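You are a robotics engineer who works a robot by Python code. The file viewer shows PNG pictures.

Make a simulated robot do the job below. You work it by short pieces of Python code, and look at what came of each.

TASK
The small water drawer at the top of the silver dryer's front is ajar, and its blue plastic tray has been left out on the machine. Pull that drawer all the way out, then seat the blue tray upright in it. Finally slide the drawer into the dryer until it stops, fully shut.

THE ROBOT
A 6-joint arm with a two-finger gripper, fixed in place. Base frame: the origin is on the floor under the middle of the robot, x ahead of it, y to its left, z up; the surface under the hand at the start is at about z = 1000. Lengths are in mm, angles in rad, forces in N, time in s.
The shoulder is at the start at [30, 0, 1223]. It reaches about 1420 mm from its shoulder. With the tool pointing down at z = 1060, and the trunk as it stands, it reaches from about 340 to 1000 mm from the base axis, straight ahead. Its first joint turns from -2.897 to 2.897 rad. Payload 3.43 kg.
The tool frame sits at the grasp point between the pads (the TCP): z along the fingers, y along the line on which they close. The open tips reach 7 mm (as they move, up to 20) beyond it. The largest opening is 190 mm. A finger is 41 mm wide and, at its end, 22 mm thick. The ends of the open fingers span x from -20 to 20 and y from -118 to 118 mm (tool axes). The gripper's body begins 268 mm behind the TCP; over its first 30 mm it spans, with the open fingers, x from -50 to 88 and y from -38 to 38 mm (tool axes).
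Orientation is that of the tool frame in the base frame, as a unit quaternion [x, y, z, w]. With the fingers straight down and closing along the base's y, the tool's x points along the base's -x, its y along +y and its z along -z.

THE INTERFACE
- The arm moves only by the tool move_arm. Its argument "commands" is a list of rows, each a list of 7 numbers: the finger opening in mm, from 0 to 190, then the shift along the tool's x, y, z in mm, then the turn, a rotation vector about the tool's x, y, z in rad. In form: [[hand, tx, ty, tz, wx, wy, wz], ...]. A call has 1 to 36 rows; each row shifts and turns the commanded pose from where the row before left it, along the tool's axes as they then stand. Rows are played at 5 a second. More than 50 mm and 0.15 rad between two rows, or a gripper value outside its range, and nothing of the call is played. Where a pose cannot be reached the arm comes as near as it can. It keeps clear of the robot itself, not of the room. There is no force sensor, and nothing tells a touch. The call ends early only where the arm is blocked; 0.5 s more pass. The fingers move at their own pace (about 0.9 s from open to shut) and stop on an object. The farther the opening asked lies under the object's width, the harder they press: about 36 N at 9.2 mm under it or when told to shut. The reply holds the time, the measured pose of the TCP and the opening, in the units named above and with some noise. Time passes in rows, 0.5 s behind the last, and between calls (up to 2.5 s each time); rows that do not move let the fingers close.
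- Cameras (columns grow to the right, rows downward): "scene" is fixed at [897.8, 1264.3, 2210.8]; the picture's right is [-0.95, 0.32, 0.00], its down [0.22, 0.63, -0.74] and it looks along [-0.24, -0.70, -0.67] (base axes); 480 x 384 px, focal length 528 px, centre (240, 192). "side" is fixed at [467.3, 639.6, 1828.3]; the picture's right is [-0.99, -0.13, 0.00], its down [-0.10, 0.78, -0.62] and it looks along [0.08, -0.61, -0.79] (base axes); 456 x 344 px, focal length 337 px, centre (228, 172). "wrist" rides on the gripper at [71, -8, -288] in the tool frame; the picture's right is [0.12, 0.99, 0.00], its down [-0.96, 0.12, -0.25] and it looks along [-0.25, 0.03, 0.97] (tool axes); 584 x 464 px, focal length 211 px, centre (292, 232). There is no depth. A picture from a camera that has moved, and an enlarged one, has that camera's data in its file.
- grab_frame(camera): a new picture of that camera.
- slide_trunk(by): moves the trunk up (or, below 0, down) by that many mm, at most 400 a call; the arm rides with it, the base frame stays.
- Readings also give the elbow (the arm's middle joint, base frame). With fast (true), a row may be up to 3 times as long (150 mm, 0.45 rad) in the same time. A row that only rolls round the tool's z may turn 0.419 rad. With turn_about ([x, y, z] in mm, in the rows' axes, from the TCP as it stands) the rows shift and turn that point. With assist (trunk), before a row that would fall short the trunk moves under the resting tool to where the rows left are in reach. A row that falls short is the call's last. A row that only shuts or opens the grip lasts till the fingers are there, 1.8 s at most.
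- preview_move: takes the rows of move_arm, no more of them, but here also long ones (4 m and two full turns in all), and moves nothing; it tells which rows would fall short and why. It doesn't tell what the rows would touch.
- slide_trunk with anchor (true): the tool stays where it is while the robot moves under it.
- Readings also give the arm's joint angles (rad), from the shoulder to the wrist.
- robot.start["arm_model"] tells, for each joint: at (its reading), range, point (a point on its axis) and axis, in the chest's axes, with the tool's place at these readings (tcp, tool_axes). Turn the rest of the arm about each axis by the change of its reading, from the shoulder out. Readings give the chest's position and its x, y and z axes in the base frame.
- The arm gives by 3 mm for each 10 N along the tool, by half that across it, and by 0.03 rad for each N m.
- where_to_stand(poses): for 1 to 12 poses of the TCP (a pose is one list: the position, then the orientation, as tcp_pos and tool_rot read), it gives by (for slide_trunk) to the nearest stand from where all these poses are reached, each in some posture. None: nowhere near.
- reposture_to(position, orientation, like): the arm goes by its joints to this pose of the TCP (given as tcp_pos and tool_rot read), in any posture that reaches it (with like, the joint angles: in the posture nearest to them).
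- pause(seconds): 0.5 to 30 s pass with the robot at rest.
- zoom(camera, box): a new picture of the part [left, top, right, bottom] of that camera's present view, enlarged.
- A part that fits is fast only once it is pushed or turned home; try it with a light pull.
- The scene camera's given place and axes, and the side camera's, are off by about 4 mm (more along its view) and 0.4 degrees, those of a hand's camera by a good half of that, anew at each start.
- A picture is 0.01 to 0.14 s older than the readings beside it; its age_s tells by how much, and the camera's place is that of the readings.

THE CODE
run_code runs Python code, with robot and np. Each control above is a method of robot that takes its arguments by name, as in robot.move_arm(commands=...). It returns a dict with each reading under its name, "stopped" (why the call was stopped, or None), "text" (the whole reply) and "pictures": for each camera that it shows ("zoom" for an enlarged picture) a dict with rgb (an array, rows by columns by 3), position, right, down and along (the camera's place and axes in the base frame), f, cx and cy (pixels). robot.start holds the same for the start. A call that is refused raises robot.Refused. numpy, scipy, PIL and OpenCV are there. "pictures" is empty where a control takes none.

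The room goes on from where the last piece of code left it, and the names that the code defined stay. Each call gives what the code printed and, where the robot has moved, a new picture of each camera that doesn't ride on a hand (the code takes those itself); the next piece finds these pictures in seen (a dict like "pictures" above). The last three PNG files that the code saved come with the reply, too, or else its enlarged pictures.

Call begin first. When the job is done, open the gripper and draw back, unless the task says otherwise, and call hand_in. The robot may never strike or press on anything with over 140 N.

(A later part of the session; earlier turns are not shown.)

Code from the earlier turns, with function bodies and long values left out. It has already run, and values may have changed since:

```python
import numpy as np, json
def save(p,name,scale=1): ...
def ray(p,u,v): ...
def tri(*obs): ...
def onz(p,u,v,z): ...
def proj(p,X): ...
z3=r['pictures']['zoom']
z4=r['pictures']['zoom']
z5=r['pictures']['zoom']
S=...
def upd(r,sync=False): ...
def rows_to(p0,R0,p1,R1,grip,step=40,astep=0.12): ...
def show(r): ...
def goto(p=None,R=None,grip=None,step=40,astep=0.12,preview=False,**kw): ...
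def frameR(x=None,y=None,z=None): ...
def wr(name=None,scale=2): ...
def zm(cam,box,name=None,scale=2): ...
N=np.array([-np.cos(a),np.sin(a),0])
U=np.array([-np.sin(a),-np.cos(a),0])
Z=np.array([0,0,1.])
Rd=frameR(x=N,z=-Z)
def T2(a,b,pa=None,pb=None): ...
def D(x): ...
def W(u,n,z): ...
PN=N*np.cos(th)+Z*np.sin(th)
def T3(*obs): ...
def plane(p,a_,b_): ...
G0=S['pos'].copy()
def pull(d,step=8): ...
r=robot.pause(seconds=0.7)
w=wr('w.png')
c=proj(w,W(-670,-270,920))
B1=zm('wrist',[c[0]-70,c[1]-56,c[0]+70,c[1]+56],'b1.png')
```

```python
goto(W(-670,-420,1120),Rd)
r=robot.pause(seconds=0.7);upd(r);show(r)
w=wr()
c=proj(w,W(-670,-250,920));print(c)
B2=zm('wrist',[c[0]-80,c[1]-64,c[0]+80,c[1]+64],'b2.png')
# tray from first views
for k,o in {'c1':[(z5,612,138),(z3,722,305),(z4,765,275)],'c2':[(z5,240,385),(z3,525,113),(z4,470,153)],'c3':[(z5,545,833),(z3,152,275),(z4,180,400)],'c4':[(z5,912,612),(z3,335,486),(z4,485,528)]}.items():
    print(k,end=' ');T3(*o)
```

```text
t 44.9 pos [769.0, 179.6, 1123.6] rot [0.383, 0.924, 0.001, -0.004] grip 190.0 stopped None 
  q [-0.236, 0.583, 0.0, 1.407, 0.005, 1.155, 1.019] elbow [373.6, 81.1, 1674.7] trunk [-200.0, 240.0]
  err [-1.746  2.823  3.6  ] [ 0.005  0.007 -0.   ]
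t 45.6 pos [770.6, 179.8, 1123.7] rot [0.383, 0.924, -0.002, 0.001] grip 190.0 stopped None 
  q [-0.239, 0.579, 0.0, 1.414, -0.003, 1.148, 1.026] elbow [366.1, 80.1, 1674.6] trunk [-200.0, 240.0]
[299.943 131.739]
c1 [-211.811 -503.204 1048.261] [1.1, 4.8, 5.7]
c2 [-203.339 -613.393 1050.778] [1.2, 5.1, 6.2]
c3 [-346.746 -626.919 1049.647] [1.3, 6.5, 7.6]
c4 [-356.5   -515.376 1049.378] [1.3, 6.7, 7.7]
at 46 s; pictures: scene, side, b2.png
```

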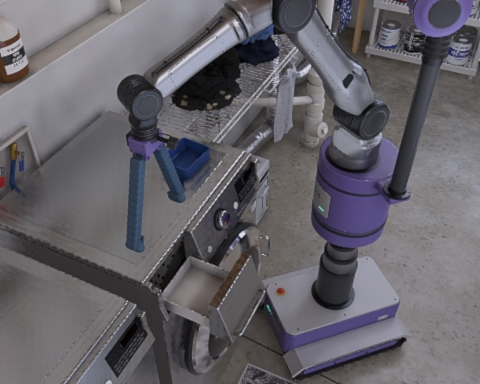

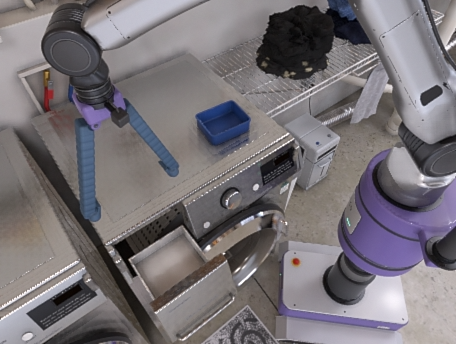

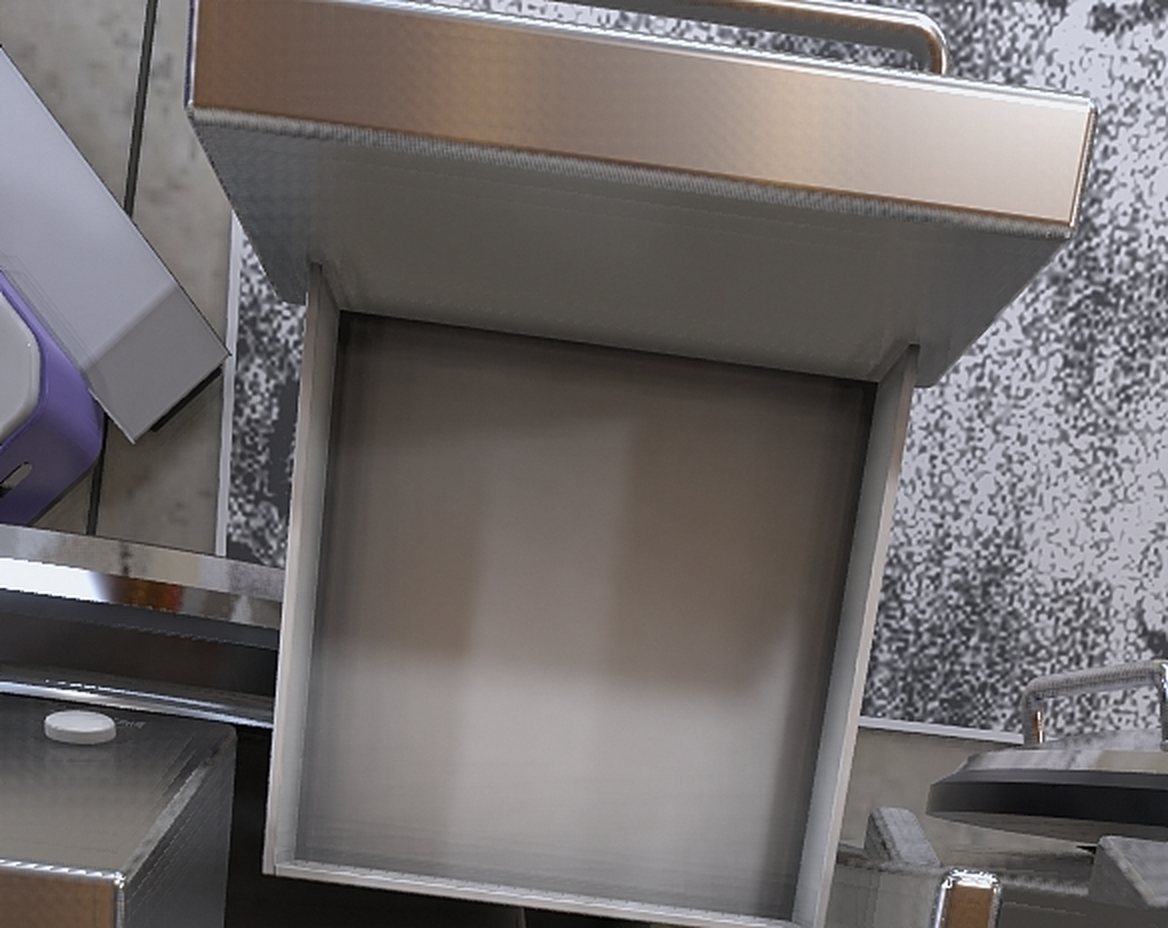

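```python
print('back R outer');a1=T3((B1,259,748),(B2,263,875))
print('back R inner');a2=T3((B1,273,739),(B2,276,866))
print('panel back top R');a3=T3((B1,171,211),(B2,189,110))
print('panel back top L');a4=T3((B1,1054,317),(B2,1071,236))
print('power');T3((B1,70,592),(B2,80,725))
zr=a1[2]
for nm,p,u,v in [('B1 back L outer',B1,837,812),('B1 back L inner',B1,826,801),('B1 back R inner',B1,273,739),('B2 front R inner',B2,321,265),('B2 front L inner',B2,908,345),('B2 front R outer',B2,310,264),('B2 front L outer',B2,920,346)]:
    print(nm,D(onz(p,u/2,v/2,zr)))
for zf in (855,860,865,870,875,880):
    print(zf,[D(onz(p,u/2,v/2,zf))[:2] for p,u,v in [(B2,341,311),(B2,877,381),(B1,298,686),(B1,812,745)]])
goto(W(-280,-540,1200),Rd)
r=robot.pause(seconds=0.7);upd(r);show(r)
w=wr()
c=proj(w,W(-280,-565,1040));print(c)
C1=zm('wrist',[c[0]-60,c[1]-48,c[0]+60,c[1]+48],'c1.png')
goto(W(-280,-690,1150),Rd)
r=robot.pause(seconds=0.7);upd(r);show(r)
w=wr()
c=proj(w,W(-280,-565,1040));print(c)
C2=zm('wrist',[c[0]-70,c[1]-56,c[0]+70,c[1]+56],'c2.png')
```

```text
back R outer
[-579.327 -378.607  902.567] [1.0, 1.0]
back R inner
[-583.29  -375.309  901.983] [0.9, 0.9]
panel back top R
[-563.687 -197.538  991.873] [0.9, 0.9]
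panel back top L
[-778.059 -198.235  989.133] [0.3, 0.3]
power
[-514.536 -338.923  889.312] [1.2, 1.2]
B1 back L outer [-762.131 -378.7    902.567]
B1 back L inner [-758.095 -375.335  902.567]
B1 back R inner [-582.517 -375.091  902.567]
B2 front R inner [-584.244 -200.99   902.567]
B2 front L inner [-759.628 -201.682  902.567]
B2 front R outer [-581.006 -201.108  902.567]
B2 front L outer [-763.225 -201.528  902.567]
855 [array([-584.234, -199.845]), array([-760.407, -199.78 ]), array([-582.087, -377.739]), array([-759.159, -378.318])]
860 [array([-584.96 , -201.169]), array([-759.538, -201.104]), array([-582.813, -375.482]), array([-758.286, -376.056])]
865 [array([-585.687, -202.492]), array([-758.67 , -202.427]), array([-583.538, -373.225]), array([-757.414, -373.794])]
870 [array([-586.413, -203.815]), array([-757.801, -203.751]), array([-584.264, -370.968]), array([-756.542, -371.532])]
875 [array([-587.139, -205.138]), array([-756.933, -205.074]), array([-584.989, -368.711]), array([-755.669, -369.269])]
880 [array([-587.866, -206.461]), array([-756.064, -206.398]), array([-585.715, -366.455]), array([-754.797, -367.007])]
t 48.2 pos [578.5, -181.6, 1202.4] rot [0.383, 0.924, 0.004, 0.001] grip 190.0 stopped None 
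  q [0.328, 0.223, 0.0, 1.803, 0.01, 1.112, 0.454] elbow [192.2, -53.8, 1768.6] trunk [-200.0, 240.0]
  err [-1.328  2.248  2.4  ] [ 0.007 -0.005 -0.   ]
t 48.9 pos [578.7, -181.5, 1202.3] rot [0.382, 0.924, -0.001, 0.0] grip 190.0 stopped None 
  q [0.318, 0.225, 0.0, 1.801, -0.002, 1.114, 0.468] elbow [193.8, -52.3, 1768.1] trunk [-200.0, 240.0]
[290.014 224.363]
t 50.1 pos [686.1, -287.5, 1152.1] rot [0.382, 0.924, 0.001, -0.005] grip 190.0 stopped None 
  q [0.417, 0.492, 0.0, 1.503, 0.003, 1.155, 0.368] elbow [311.5, -127.5, 1703.5] trunk [-200.0, 240.0]
  err [0.206 2.414 2.1  ] [0.006 0.008 0.001]
t 50.8 pos [686.6, -289.7, 1151.9] rot [0.383, 0.924, 0.0, 0.0] grip 190.0 stopped None 
  q [0.415, 0.483, 0.0, 1.517, -0.002, 1.14, 0.372] elbow [307.2, -121.0, 1706.6] trunk [-200.0, 240.0]
[300.01  147.534]
at 51 s; pictures: scene, side, c1.png, c2.png
```

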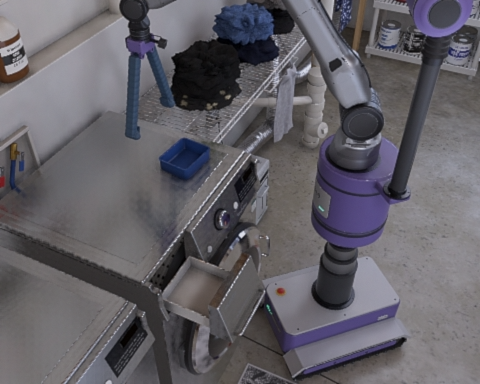

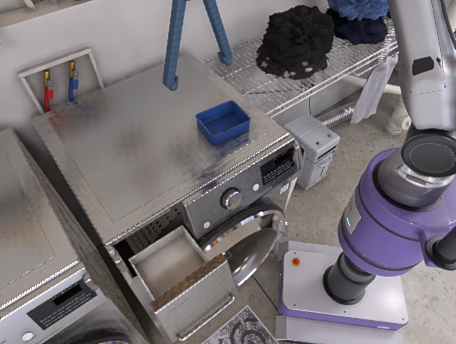

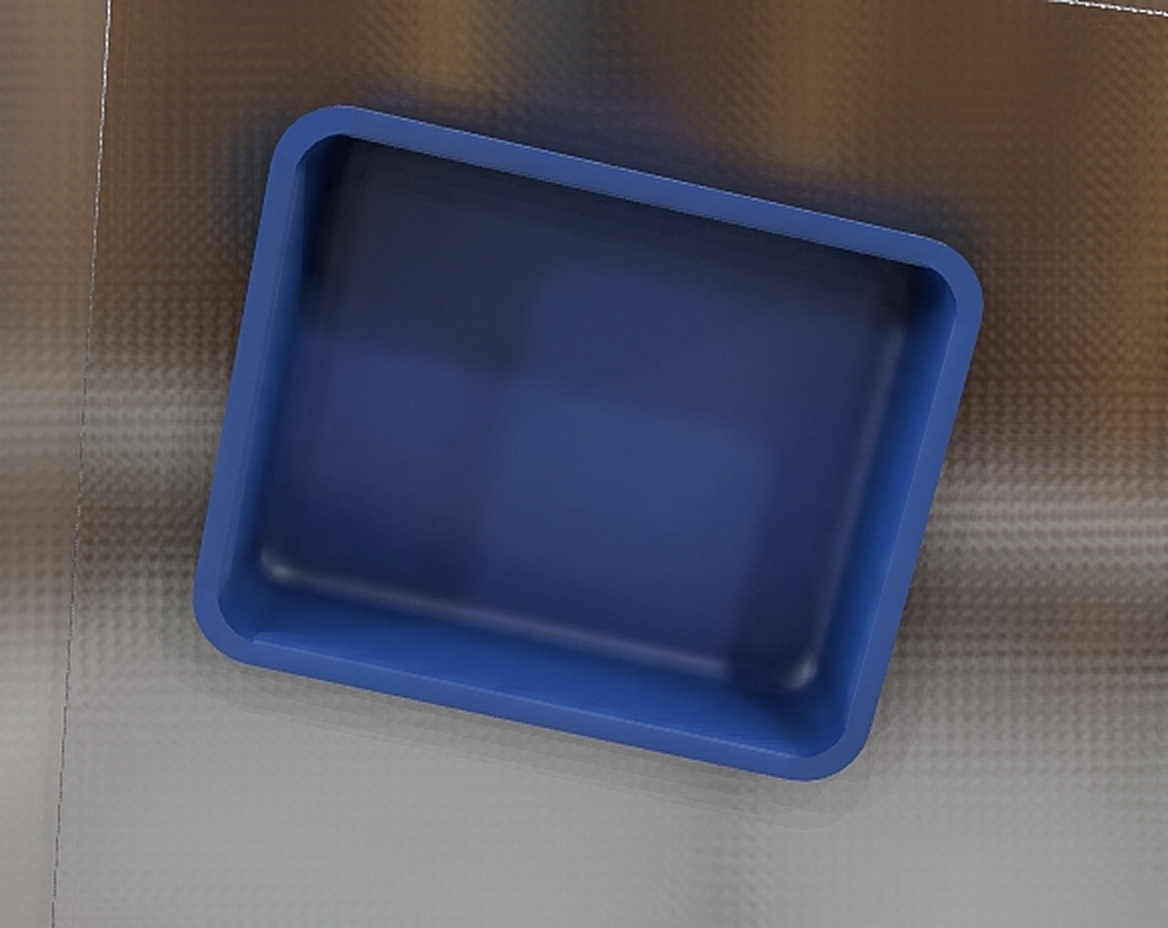

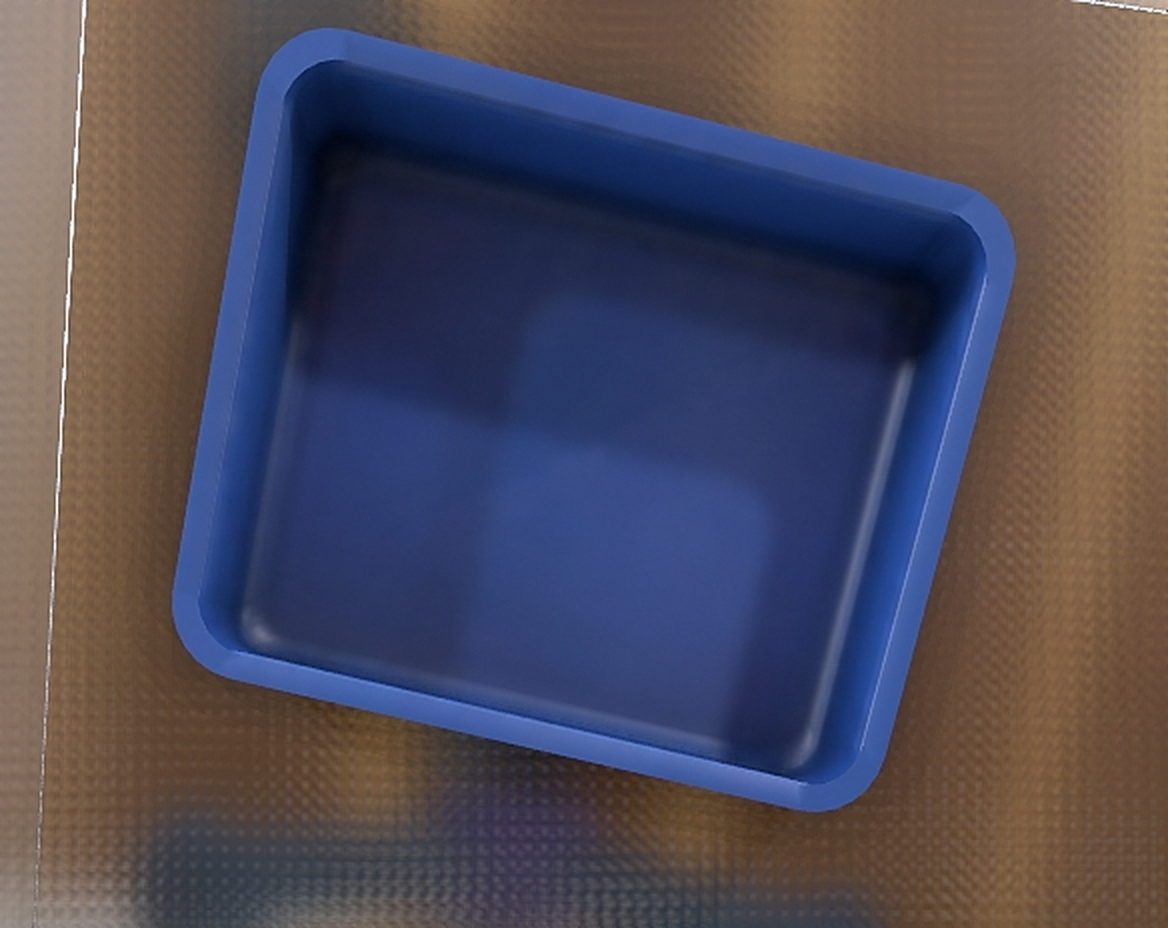

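```python
import cv2
def bluecont(p):
    im=np.asarray(p['rgb']).astype(int)
    m=((im[...,2]-im[...,0])>38)&(im[...,2]>80)
    m=cv2.morphologyEx(m.astype('uint8'),cv2.MORPH_OPEN,np.ones((3,3)))
    cs,_=cv2.findContours(m,cv2.RETR_EXTERNAL,cv2.CHAIN_APPROX_NONE)
    return max(cs,key=cv2.contourArea)[:,0,:].astype(float)+0.5
def rect(p,z):
    P=np.array([D(onz(p,u,v,z))[:2] for u,v in bluecont(p)],np.float32)
    return cv2.minAreaRect(P)
for z in (1040,1045,1050,1055,1060):
    print(z);
    for p in (C1,C2,z5):
        (cx,cy),(w_,h_),an=rect(p,z);print('   %.1f %.1f  %.1f x %.1f  %.2f'%(cx,cy,w_,h_,an))
# height from side view
for p,top,bot in ((z3,(335,497),(342,588)),(z4,(487,540),(492,647))):
    t=onz(p,top[0]/2,top[1]/2,1050)
    for dz in (40,45,50,55): print(dz,proj(p,t-Z*dz)*2,bot)
```

```text
1040
   -279.0 -562.7  159.2 x 129.1  5.84
   -279.3 -559.4  160.4 x 129.6  5.96
   -281.5 -564.3  161.6 x 128.7  5.96
1045
   -278.9 -561.7  157.4 x 127.7  5.84
   -279.2 -560.1  158.4 x 128.0  5.96
   -280.2 -563.8  160.1 x 127.5  5.96
1050
   -278.8 -560.6  155.6 x 126.2  5.84
   -279.1 -560.9  156.4 x 126.4  5.96
   -278.9 -563.4  158.6 x 126.3  5.96
1055
   -278.8 -559.5  153.9 x 124.8  5.84
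   -279.1 -561.6  154.4 x 124.7  5.96
   -277.6 -562.9  157.1 x 125.1  5.96
1060
   -278.7 -558.4  152.1 x 123.3  5.84
   -279.0 -562.3  152.4 x 123.1  5.96
   -276.4 -562.4  155.7 x 123.9  5.96
40 [339.269 587.06 ] (342, 588)
45 [339.795 597.937] (342, 588)
50 [340.317 608.738] (342, 588)
55 [340.835 619.463] (342, 588)
40 [496.388 644.115] (492, 647)
45 [497.541 656.933] (492, 647)
50 [498.689 669.704] (492, 647)
55 [499.834 682.429] (492, 647)
at 51 s; pictures: none, as the robot has not moved
```

```python
ta=np.radians(5.9)
E1=U*np.cos(ta)+N*np.sin(ta);E2=-U*np.sin(ta)+N*np.cos(ta)
TC=W(-279,-560.8,1049)
Rt=frameR(x=E1,z=-Z)
GP=TC-E2*58.5
goto(GP+Z*100,Rt,44,astep=0.12)
goto(GP+Z*35,Rt,44,step=20)
r=robot.pause(seconds=0.7);upd(r);show(r)
w=wr()
c=proj(w,TC-E2*20);print(c)
C3=zm('wrist',[c[0]-85,c[1]-68,c[0]+85,c[1]+68],'c3.png')
print(proj(C3,GP)*2,proj(C3,S['mpos'])*2)
zs=zm('side',[180,70,270,150],'zs.png')
```

```text
t 53.9 pos [631.0, -243.9, 1152.5] rot [-0.334, 0.943, 0.0, 0.0] grip 43.9 stopped None 
  q [0.386, 0.372, 0.0, 1.703, 0.0, 1.063, -1.068] elbow [262.9, -94.1, 1737.5] trunk [-200.0, 240.0]
  err [0.277 0.761 3.5  ] [ 0.     0.    -0.002]
t 55.2 pos [630.0, -242.2, 1086.6] rot [-0.334, 0.943, 0.001, 0.0] grip 43.9 stopped None 
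  q [0.384, 0.424, 0.0, 1.787, 0.0, 0.932, -1.068] elbow [285.0, -103.0, 1724.4] trunk [-200.0, 240.0]
  err [-0.723  2.461  2.6  ] [ 0.002  0.001 -0.002]
t 55.9 pos [630.0, -242.4, 1086.7] rot [-0.334, 0.943, 0.0, 0.0] grip 43.9 stopped None 
  q [0.386, 0.424, 0.0, 1.787, 0.0, 0.93, -1.068] elbow [283.6, -101.9, 1722.0] trunk [-200.0, 240.0]
[315.259 226.749]
[419.972 449.395] [429.502 493.578]
at 56 s; pictures: scene, side, c3.png, zs.png
```

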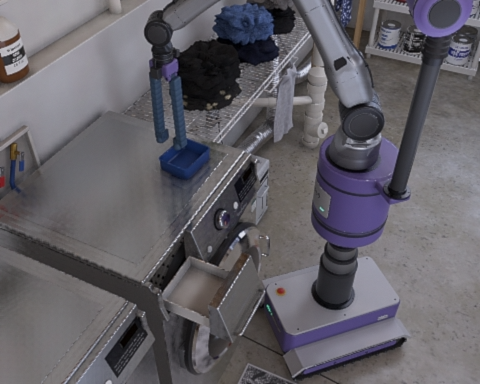

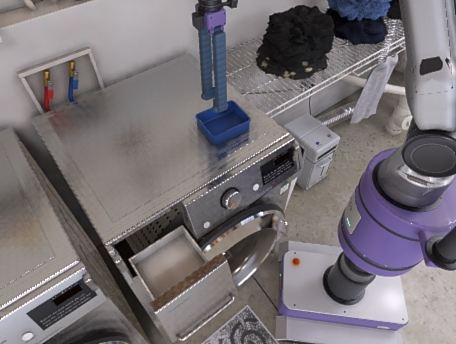

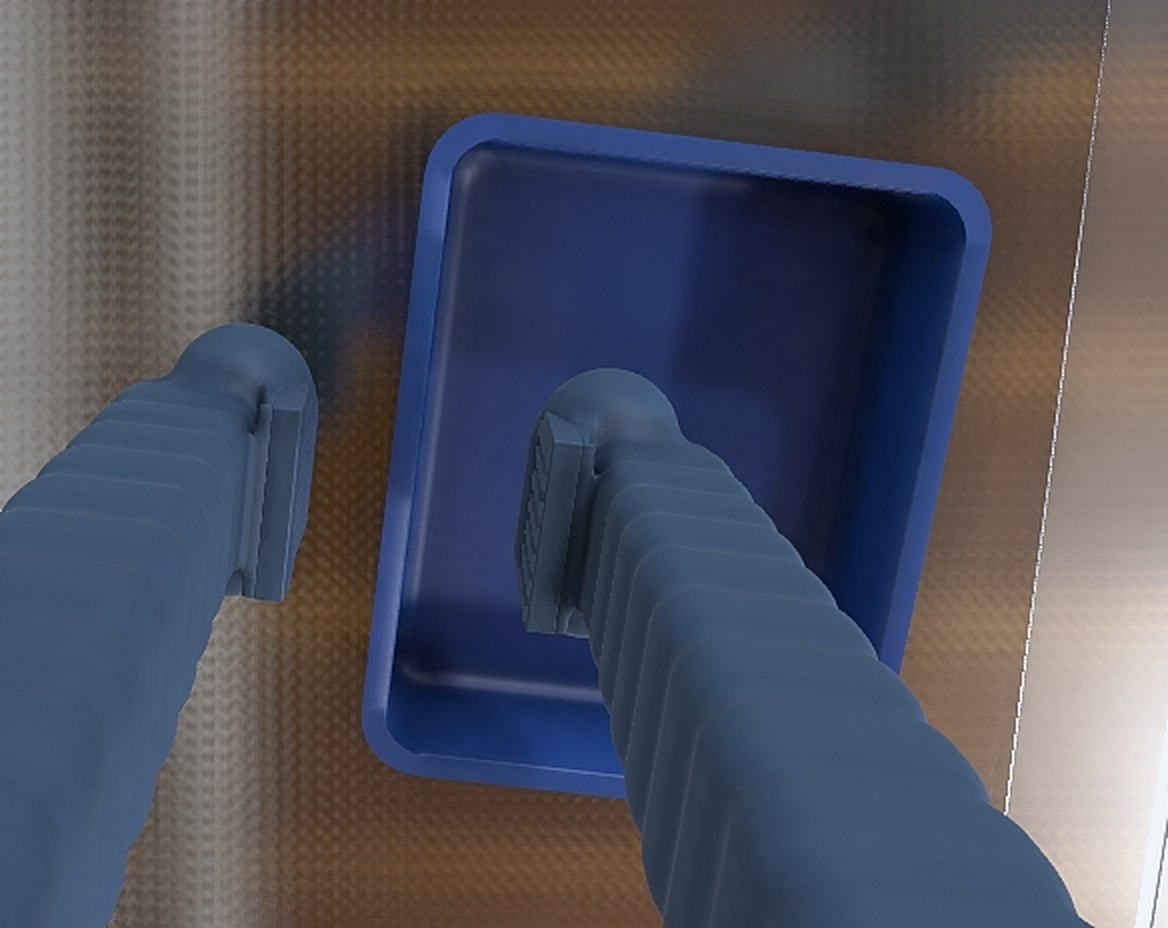

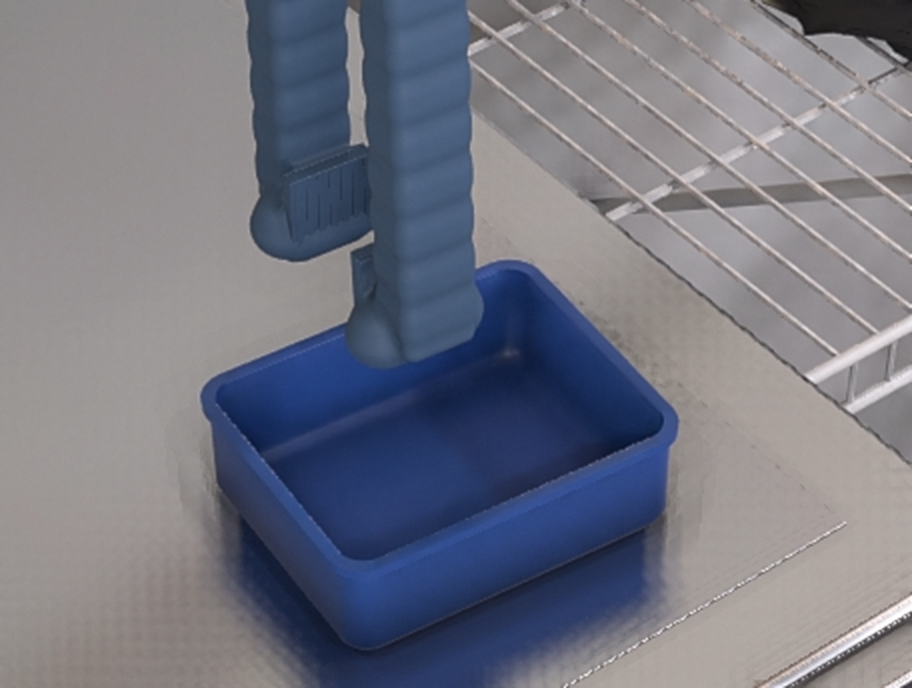

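```python
goto(GP-Z*16-E2*1.0,Rt,44,step=12)
r=robot.pause(seconds=0.5);upd(r);show(r)
zs=zm('side',[180,80,270,160],'zs.png')
goto(grip=20)
C4=zm('wrist',[230,160,400,296],'c4.png')
```

```text
t 57.8 pos [631.2, -246.5, 1034.6] rot [-0.334, 0.943, 0.0, 0.0] grip 43.9 stopped None 
  q [0.389, 0.476, 0.0, 1.838, 0.0, 0.827, -1.073] elbow [308.8, -114.6, 1708.8] trunk [-200.0, 240.0]
  err [-0.153 -1.063  1.6  ] [ 0.     0.    -0.002]
t 58.3 pos [631.2, -246.5, 1034.5] rot [-0.334, 0.943, 0.0, 0.0] grip 43.9 stopped None 
  q [0.389, 0.476, 0.0, 1.838, 0.0, 0.827, -1.073] elbow [308.8, -114.6, 1708.8] trunk [-200.0, 240.0]
t 58.9 pos [630.9, -246.2, 1034.5] rot [-0.334, 0.943, 0.0, -0.001] grip 19.9 stopped None 
  q [0.389, 0.476, 0.0, 1.838, 0.0, 0.827, -1.072] elbow [308.2, -113.5, 1707.4] trunk [-200.0, 240.0]
  err [-0.453 -0.763  1.5  ] [-0.001  0.002 -0.002]
at 59 s; pictures: scene, side, zs.png, c4.png
```

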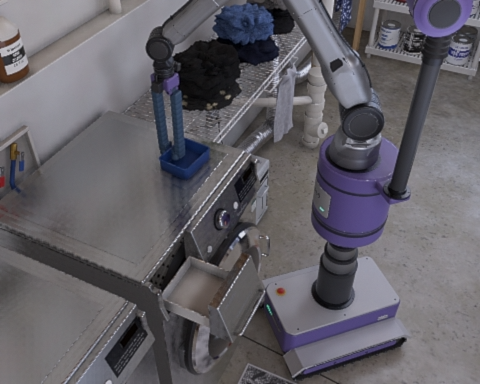

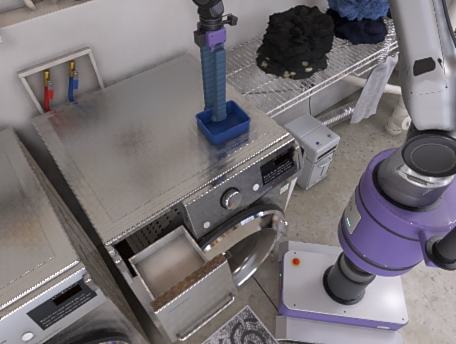

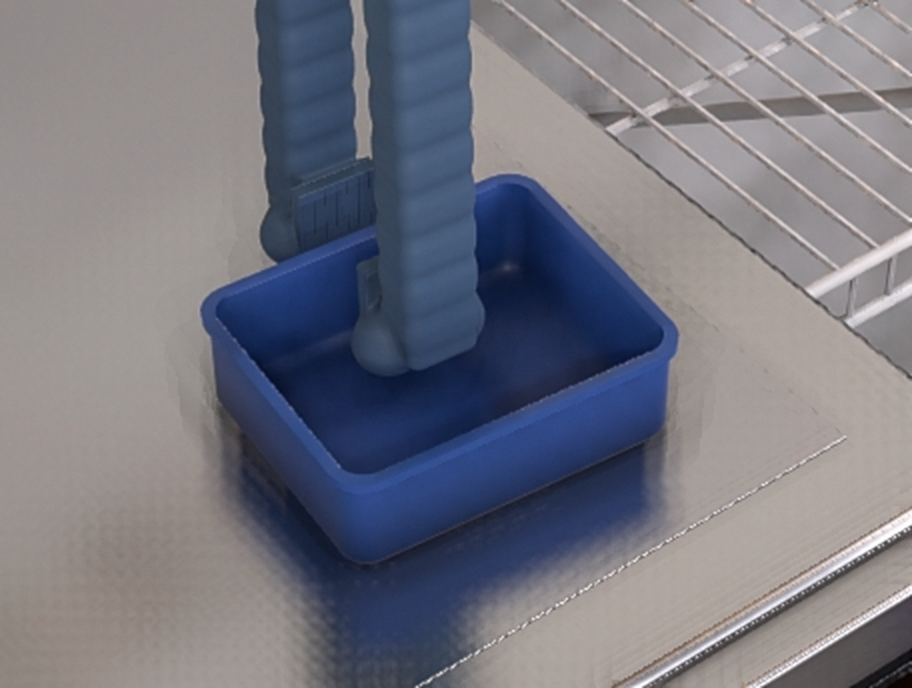

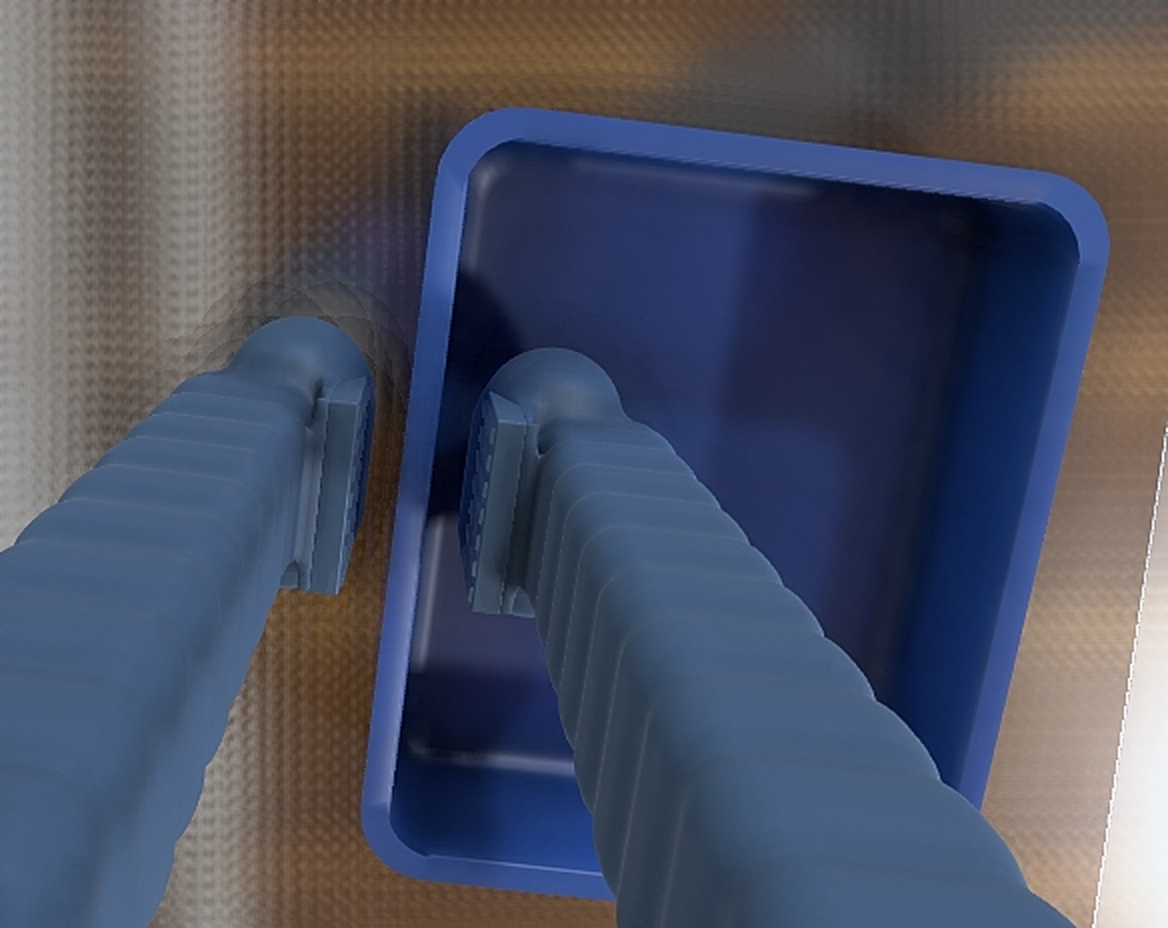

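```python
goto(grip=10)
goto(grip=0)
r=robot.pause(seconds=0.5);upd(r);show(r)
C5=zm('wrist',[230,160,400,296],'c5.png')
Pgrasp=S['mpos'].copy();Pcmd=S['pos'].copy()
goto(S['pos']+Z*30,step=8)
r=robot.pause(seconds=0.7);upd(r);show(r)
C6=zm('wrist',[230,160,400,296],'c6.png')
zs=zm('scene',[140,110,230,182],'zs.png')
```

```text
t 59.5 pos [631.4, -246.1, 1033.8] rot [-0.334, 0.943, 0.001, -0.001] grip 9.8 stopped None 
  q [0.389, 0.478, 0.0, 1.834, 0.0, 0.829, -1.072] elbow [309.5, -115.0, 1706.6] trunk [-200.0, 240.0]
  err [ 0.047 -0.663  0.8  ] [ 0.001  0.003 -0.002]
t 60.1 pos [631.2, -245.8, 1033.7] rot [-0.335, 0.942, 0.002, -0.002] grip 2.6 stopped None 
  q [0.389, 0.478, 0.0, 1.834, 0.0, 0.831, -1.072] elbow [309.5, -115.0, 1706.6] trunk [-200.0, 240.0]
  err [-0.153 -0.363  0.7  ] [0.002 0.005 0.001]
t 60.6 pos [631.2, -245.8, 1033.7] rot [-0.335, 0.942, 0.001, -0.001] grip 2.6 stopped None 
  q [0.389, 0.478, 0.0, 1.836, 0.0, 0.831, -1.072] elbow [309.5, -115.0, 1706.6] trunk [-200.0, 240.0]
t 61.8 pos [631.3, -245.7, 1065.8] rot [-0.335, 0.942, 0.0, -0.001] grip 2.6 stopped None 
  q [0.387, 0.445, 0.0, 1.806, -0.002, 0.892, -1.068] elbow [293.0, -110.3, 1721.1] trunk [-200.0, 240.0]
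  err [-0.053 -0.263  2.8  ] [-0.001  0.002  0.001]
t 62.5 pos [631.5, -245.8, 1065.4] rot [-0.335, 0.942, 0.001, -0.001] grip 2.6 stopped None 
  q [0.387, 0.445, 0.0, 1.806, -0.002, 0.892, -1.068] elbow [293.0, -110.3, 1721.1] trunk [-200.0, 240.0]
at 63 s; pictures: scene, side, c5.png, c6.png, zs.png
```

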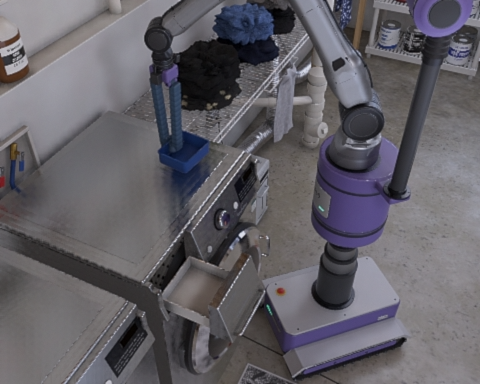

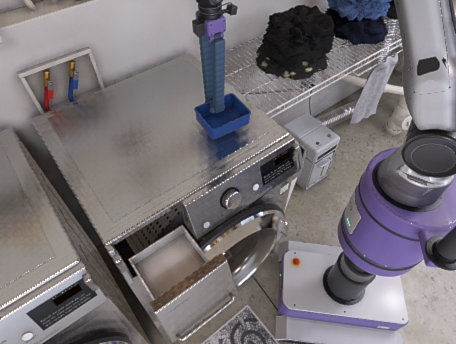

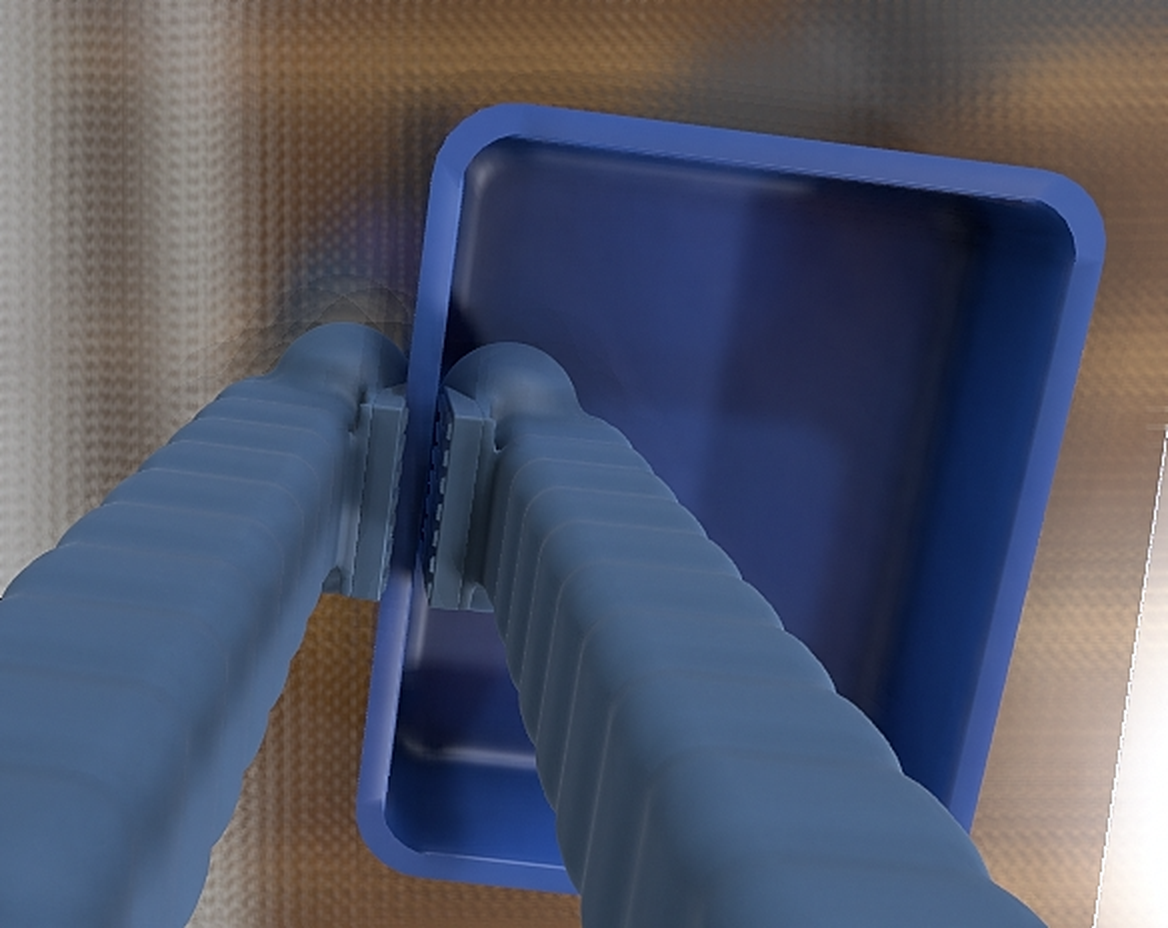

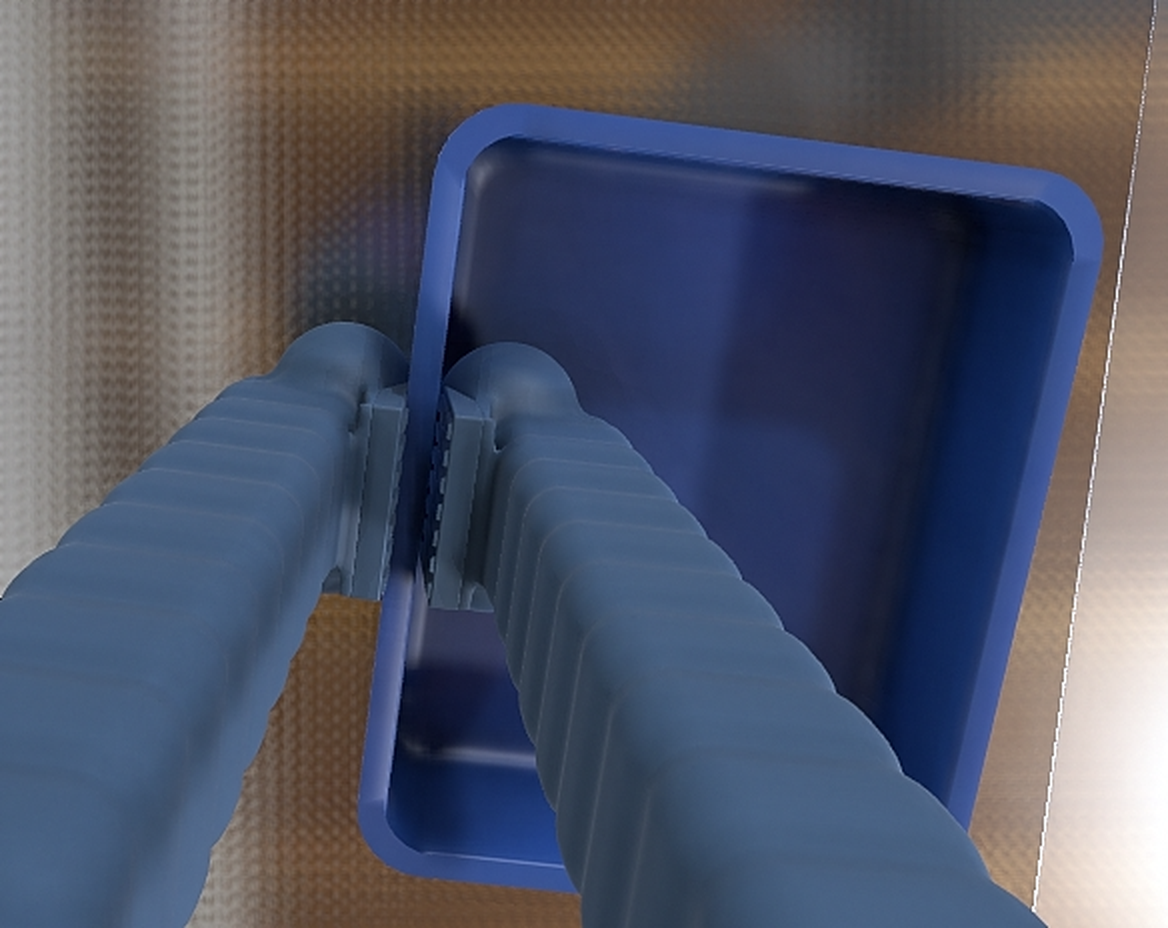

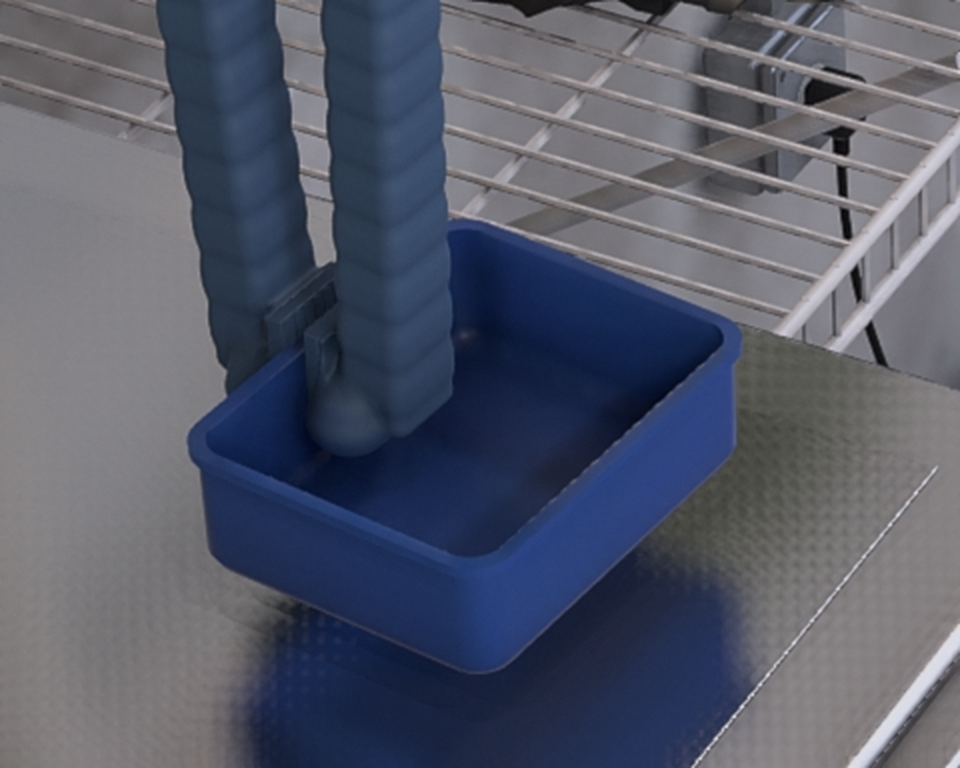

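```python
Rp=frameR(x=U,z=-Z)
goto(S['pos']+Z*25,step=15)
goto(W(-670.5,-341,1088),Rp,step=25)
goto(W(-670.5,-341,1000),Rp,step=15)
r=robot.pause(seconds=0.7);upd(r);show(r);print(D(S['mpos']))
C7=zm('wrist',[220,140,420,300],'c7.png')
zs=zm('scene',[150,220,270,326],'zs.png')
zs=zm('side',[105,190,235,310],'zs2.png')
```

```text
t 63.5 pos [633.4, -245.9, 1091.1] rot [-0.335, 0.942, 0.001, -0.002] grip 2.6 stopped None 
  q [0.387, 0.426, 0.0, 1.772, -0.002, 0.946, -1.07] elbow [286.5, -104.7, 1723.6] trunk [-200.0, 240.0]
  err [ 2.047 -0.463  3.1  ] [0.001 0.004 0.001]
t 68.0 pos [717.5, 235.9, 1091.5] rot [-0.38, 0.925, -0.002, -0.002] grip 2.6 stopped None 
  q [-0.333, 0.543, 0.0, 1.562, -0.005, 1.038, -0.445] elbow [343.7, 109.8, 1686.3] trunk [-200.0, 240.0]
  err [2.261 2.908 3.5  ] [-0.005  0.002 -0.006]
t 69.6 pos [715.7, 234.8, 1002.8] rot [-0.38, 0.925, -0.001, -0.001] grip 2.6 stopped None 
  q [-0.33, 0.616, 0.0, 1.653, -0.002, 0.873, -0.449] elbow [374.6, 116.6, 1661.5] trunk [-200.0, 240.0]
  err [0.461 1.808 2.8  ] [-0.003  0.001 -0.006]
t 70.3 pos [715.8, 234.8, 1003.0] rot [-0.38, 0.925, -0.001, -0.001] grip 2.6 stopped None 
  q [-0.33, 0.616, 0.0, 1.653, -0.002, 0.873, -0.449] elbow [374.6, 116.6, 1661.5] trunk [-200.0, 240.0]
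[-672.176 -340.118 1003.   ]
at 70 s; pictures: scene, side, c7.png, zs.png, zs2.png
```

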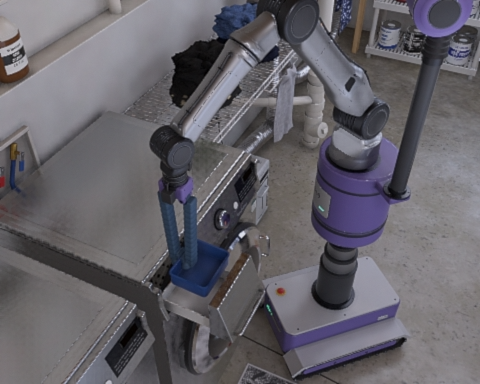

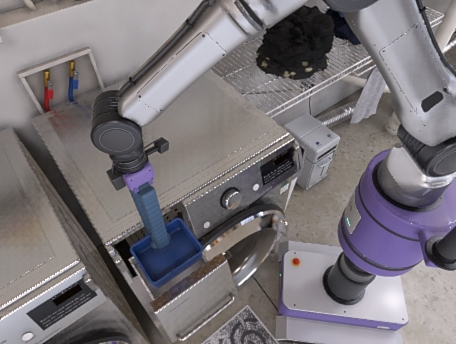

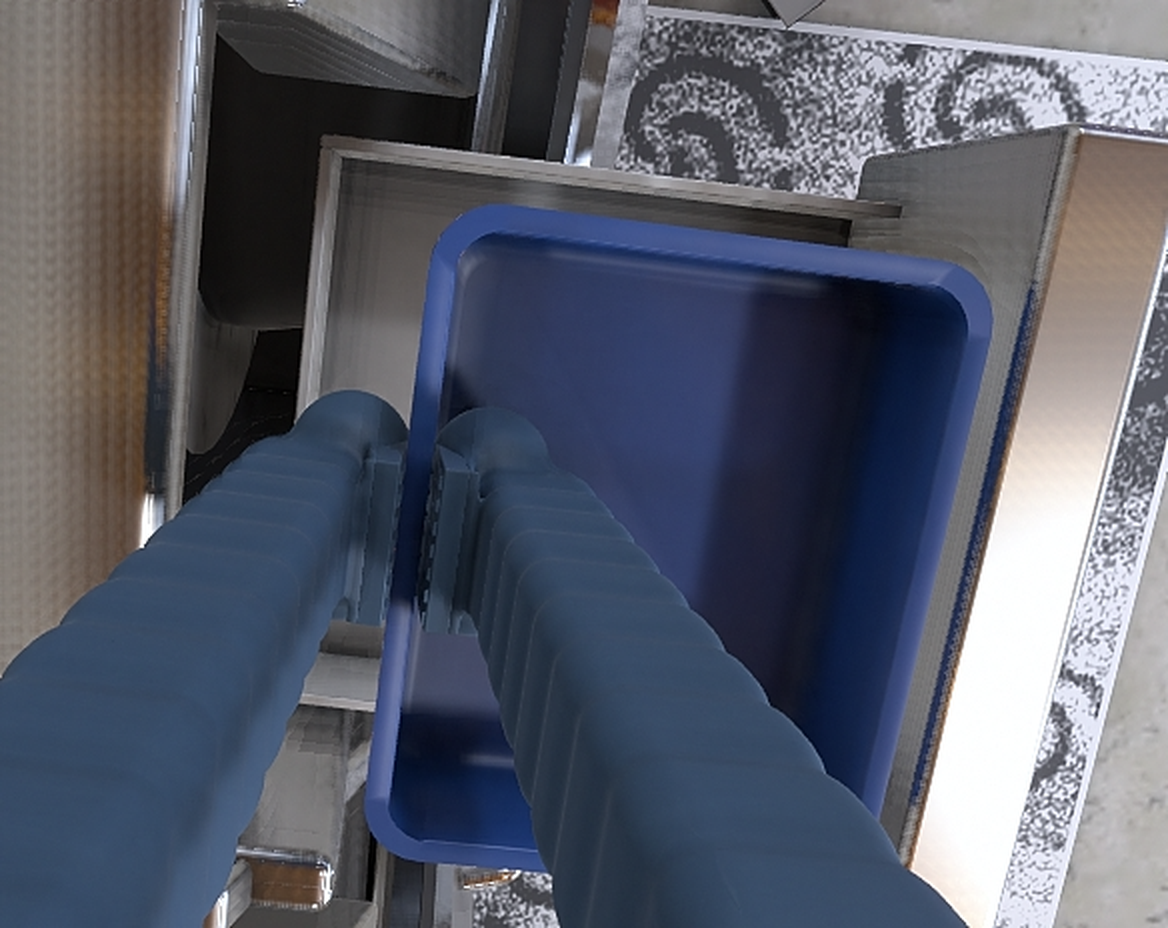

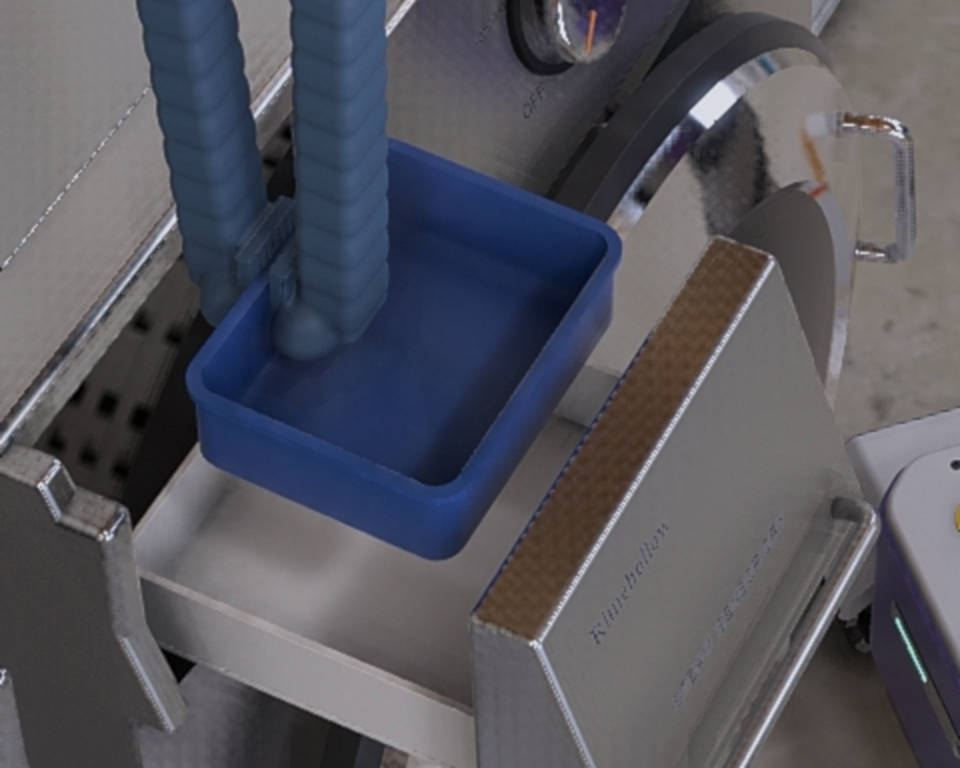

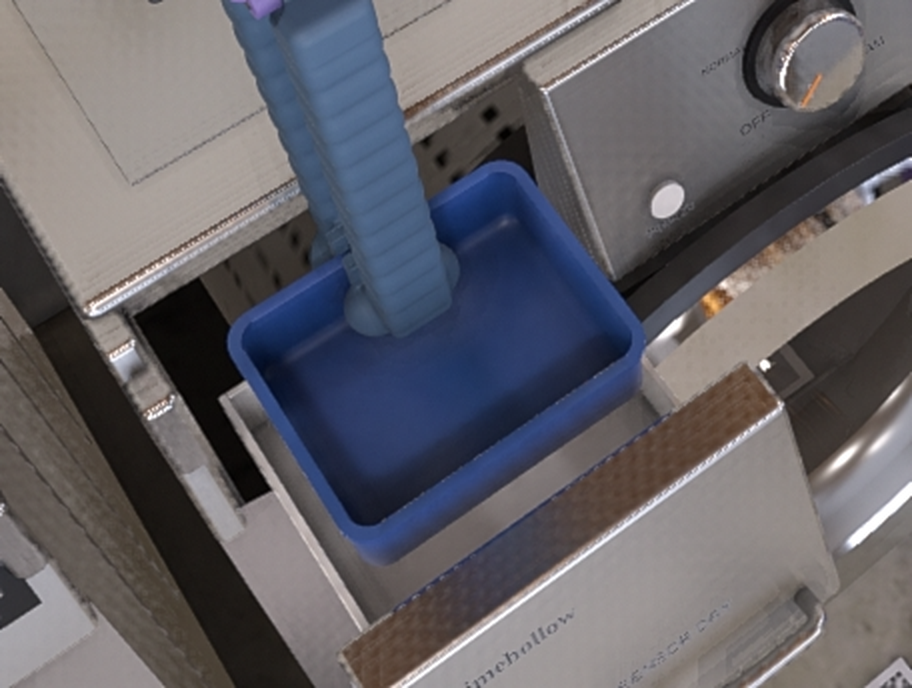

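```python
for nm,u,v in [('back R inner',334,150),('front R inner',901,216),('L inner',340,699),('back inner',322,380)]:
    print(nm,D(onz(C7,u/2,v/2,902)))
zt=S['mpos'][2]+15.5
for nm,u,v in [('tray R edge',700,228),('tray L edge',480,867),('tray back',415,400),('tray front',945,540)]:
    print(nm,D(onz(C7,u/2,v/2,zt)))
print(T3((B1,273,739),(B2,276,866),(C7,334,150)))
goto(W(-670.5,-341,942),Rp,step=12)
r=robot.pause(seconds=0.7);upd(r);show(r);print(D(S['mpos']))
C8=zm('wrist',[220,140,420,300],'c7.png')
zs=zm('scene',[150,230,270,326],'zs.png')
zs=zm('side',[115,205,225,305],'zs2.png')
```

```text
back R inner [-583.711 -377.375  902.   ]
front R inner [-583.193 -203.083  902.   ]
L inner [-759.959 -358.285  902.   ]
back inner [-653.348 -374.449  902.   ]
tray R edge [-596.191 -289.095 1018.5  ]
tray L edge [-752.307 -316.935 1018.5  ]
tray back [-639.965 -345.681 1018.5  ]
tray front [-658.079 -221.805 1018.5  ]
[-583.203 -376.387  900.131] [1.1, 1.2, 1.2]
[678.533 146.241 900.131]
t 71.7 pos [714.5, 235.1, 944.5] rot [-0.38, 0.925, -0.001, -0.001] grip 2.6 stopped None 
  q [-0.332, 0.675, 0.0, 1.7, -0.002, 0.766, -0.447] elbow [400.4, 126.4, 1638.5] trunk [-200.0, 240.0]
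  err [-0.739  2.108  2.5  ] [-0.003  0.001 -0.006]
t 72.4 pos [714.5, 235.1, 944.5] rot [-0.38, 0.925, -0.001, -0.001] grip 2.6 stopped None 
  q [-0.332, 0.675, 0.0, 1.7, -0.002, 0.766, -0.447] elbow [400.4, 126.4, 1638.5] trunk [-200.0, 240.0]
[-671.469 -338.987  944.5  ]
at 72 s; pictures: scene, side, c7.png, zs.png, zs2.png
```

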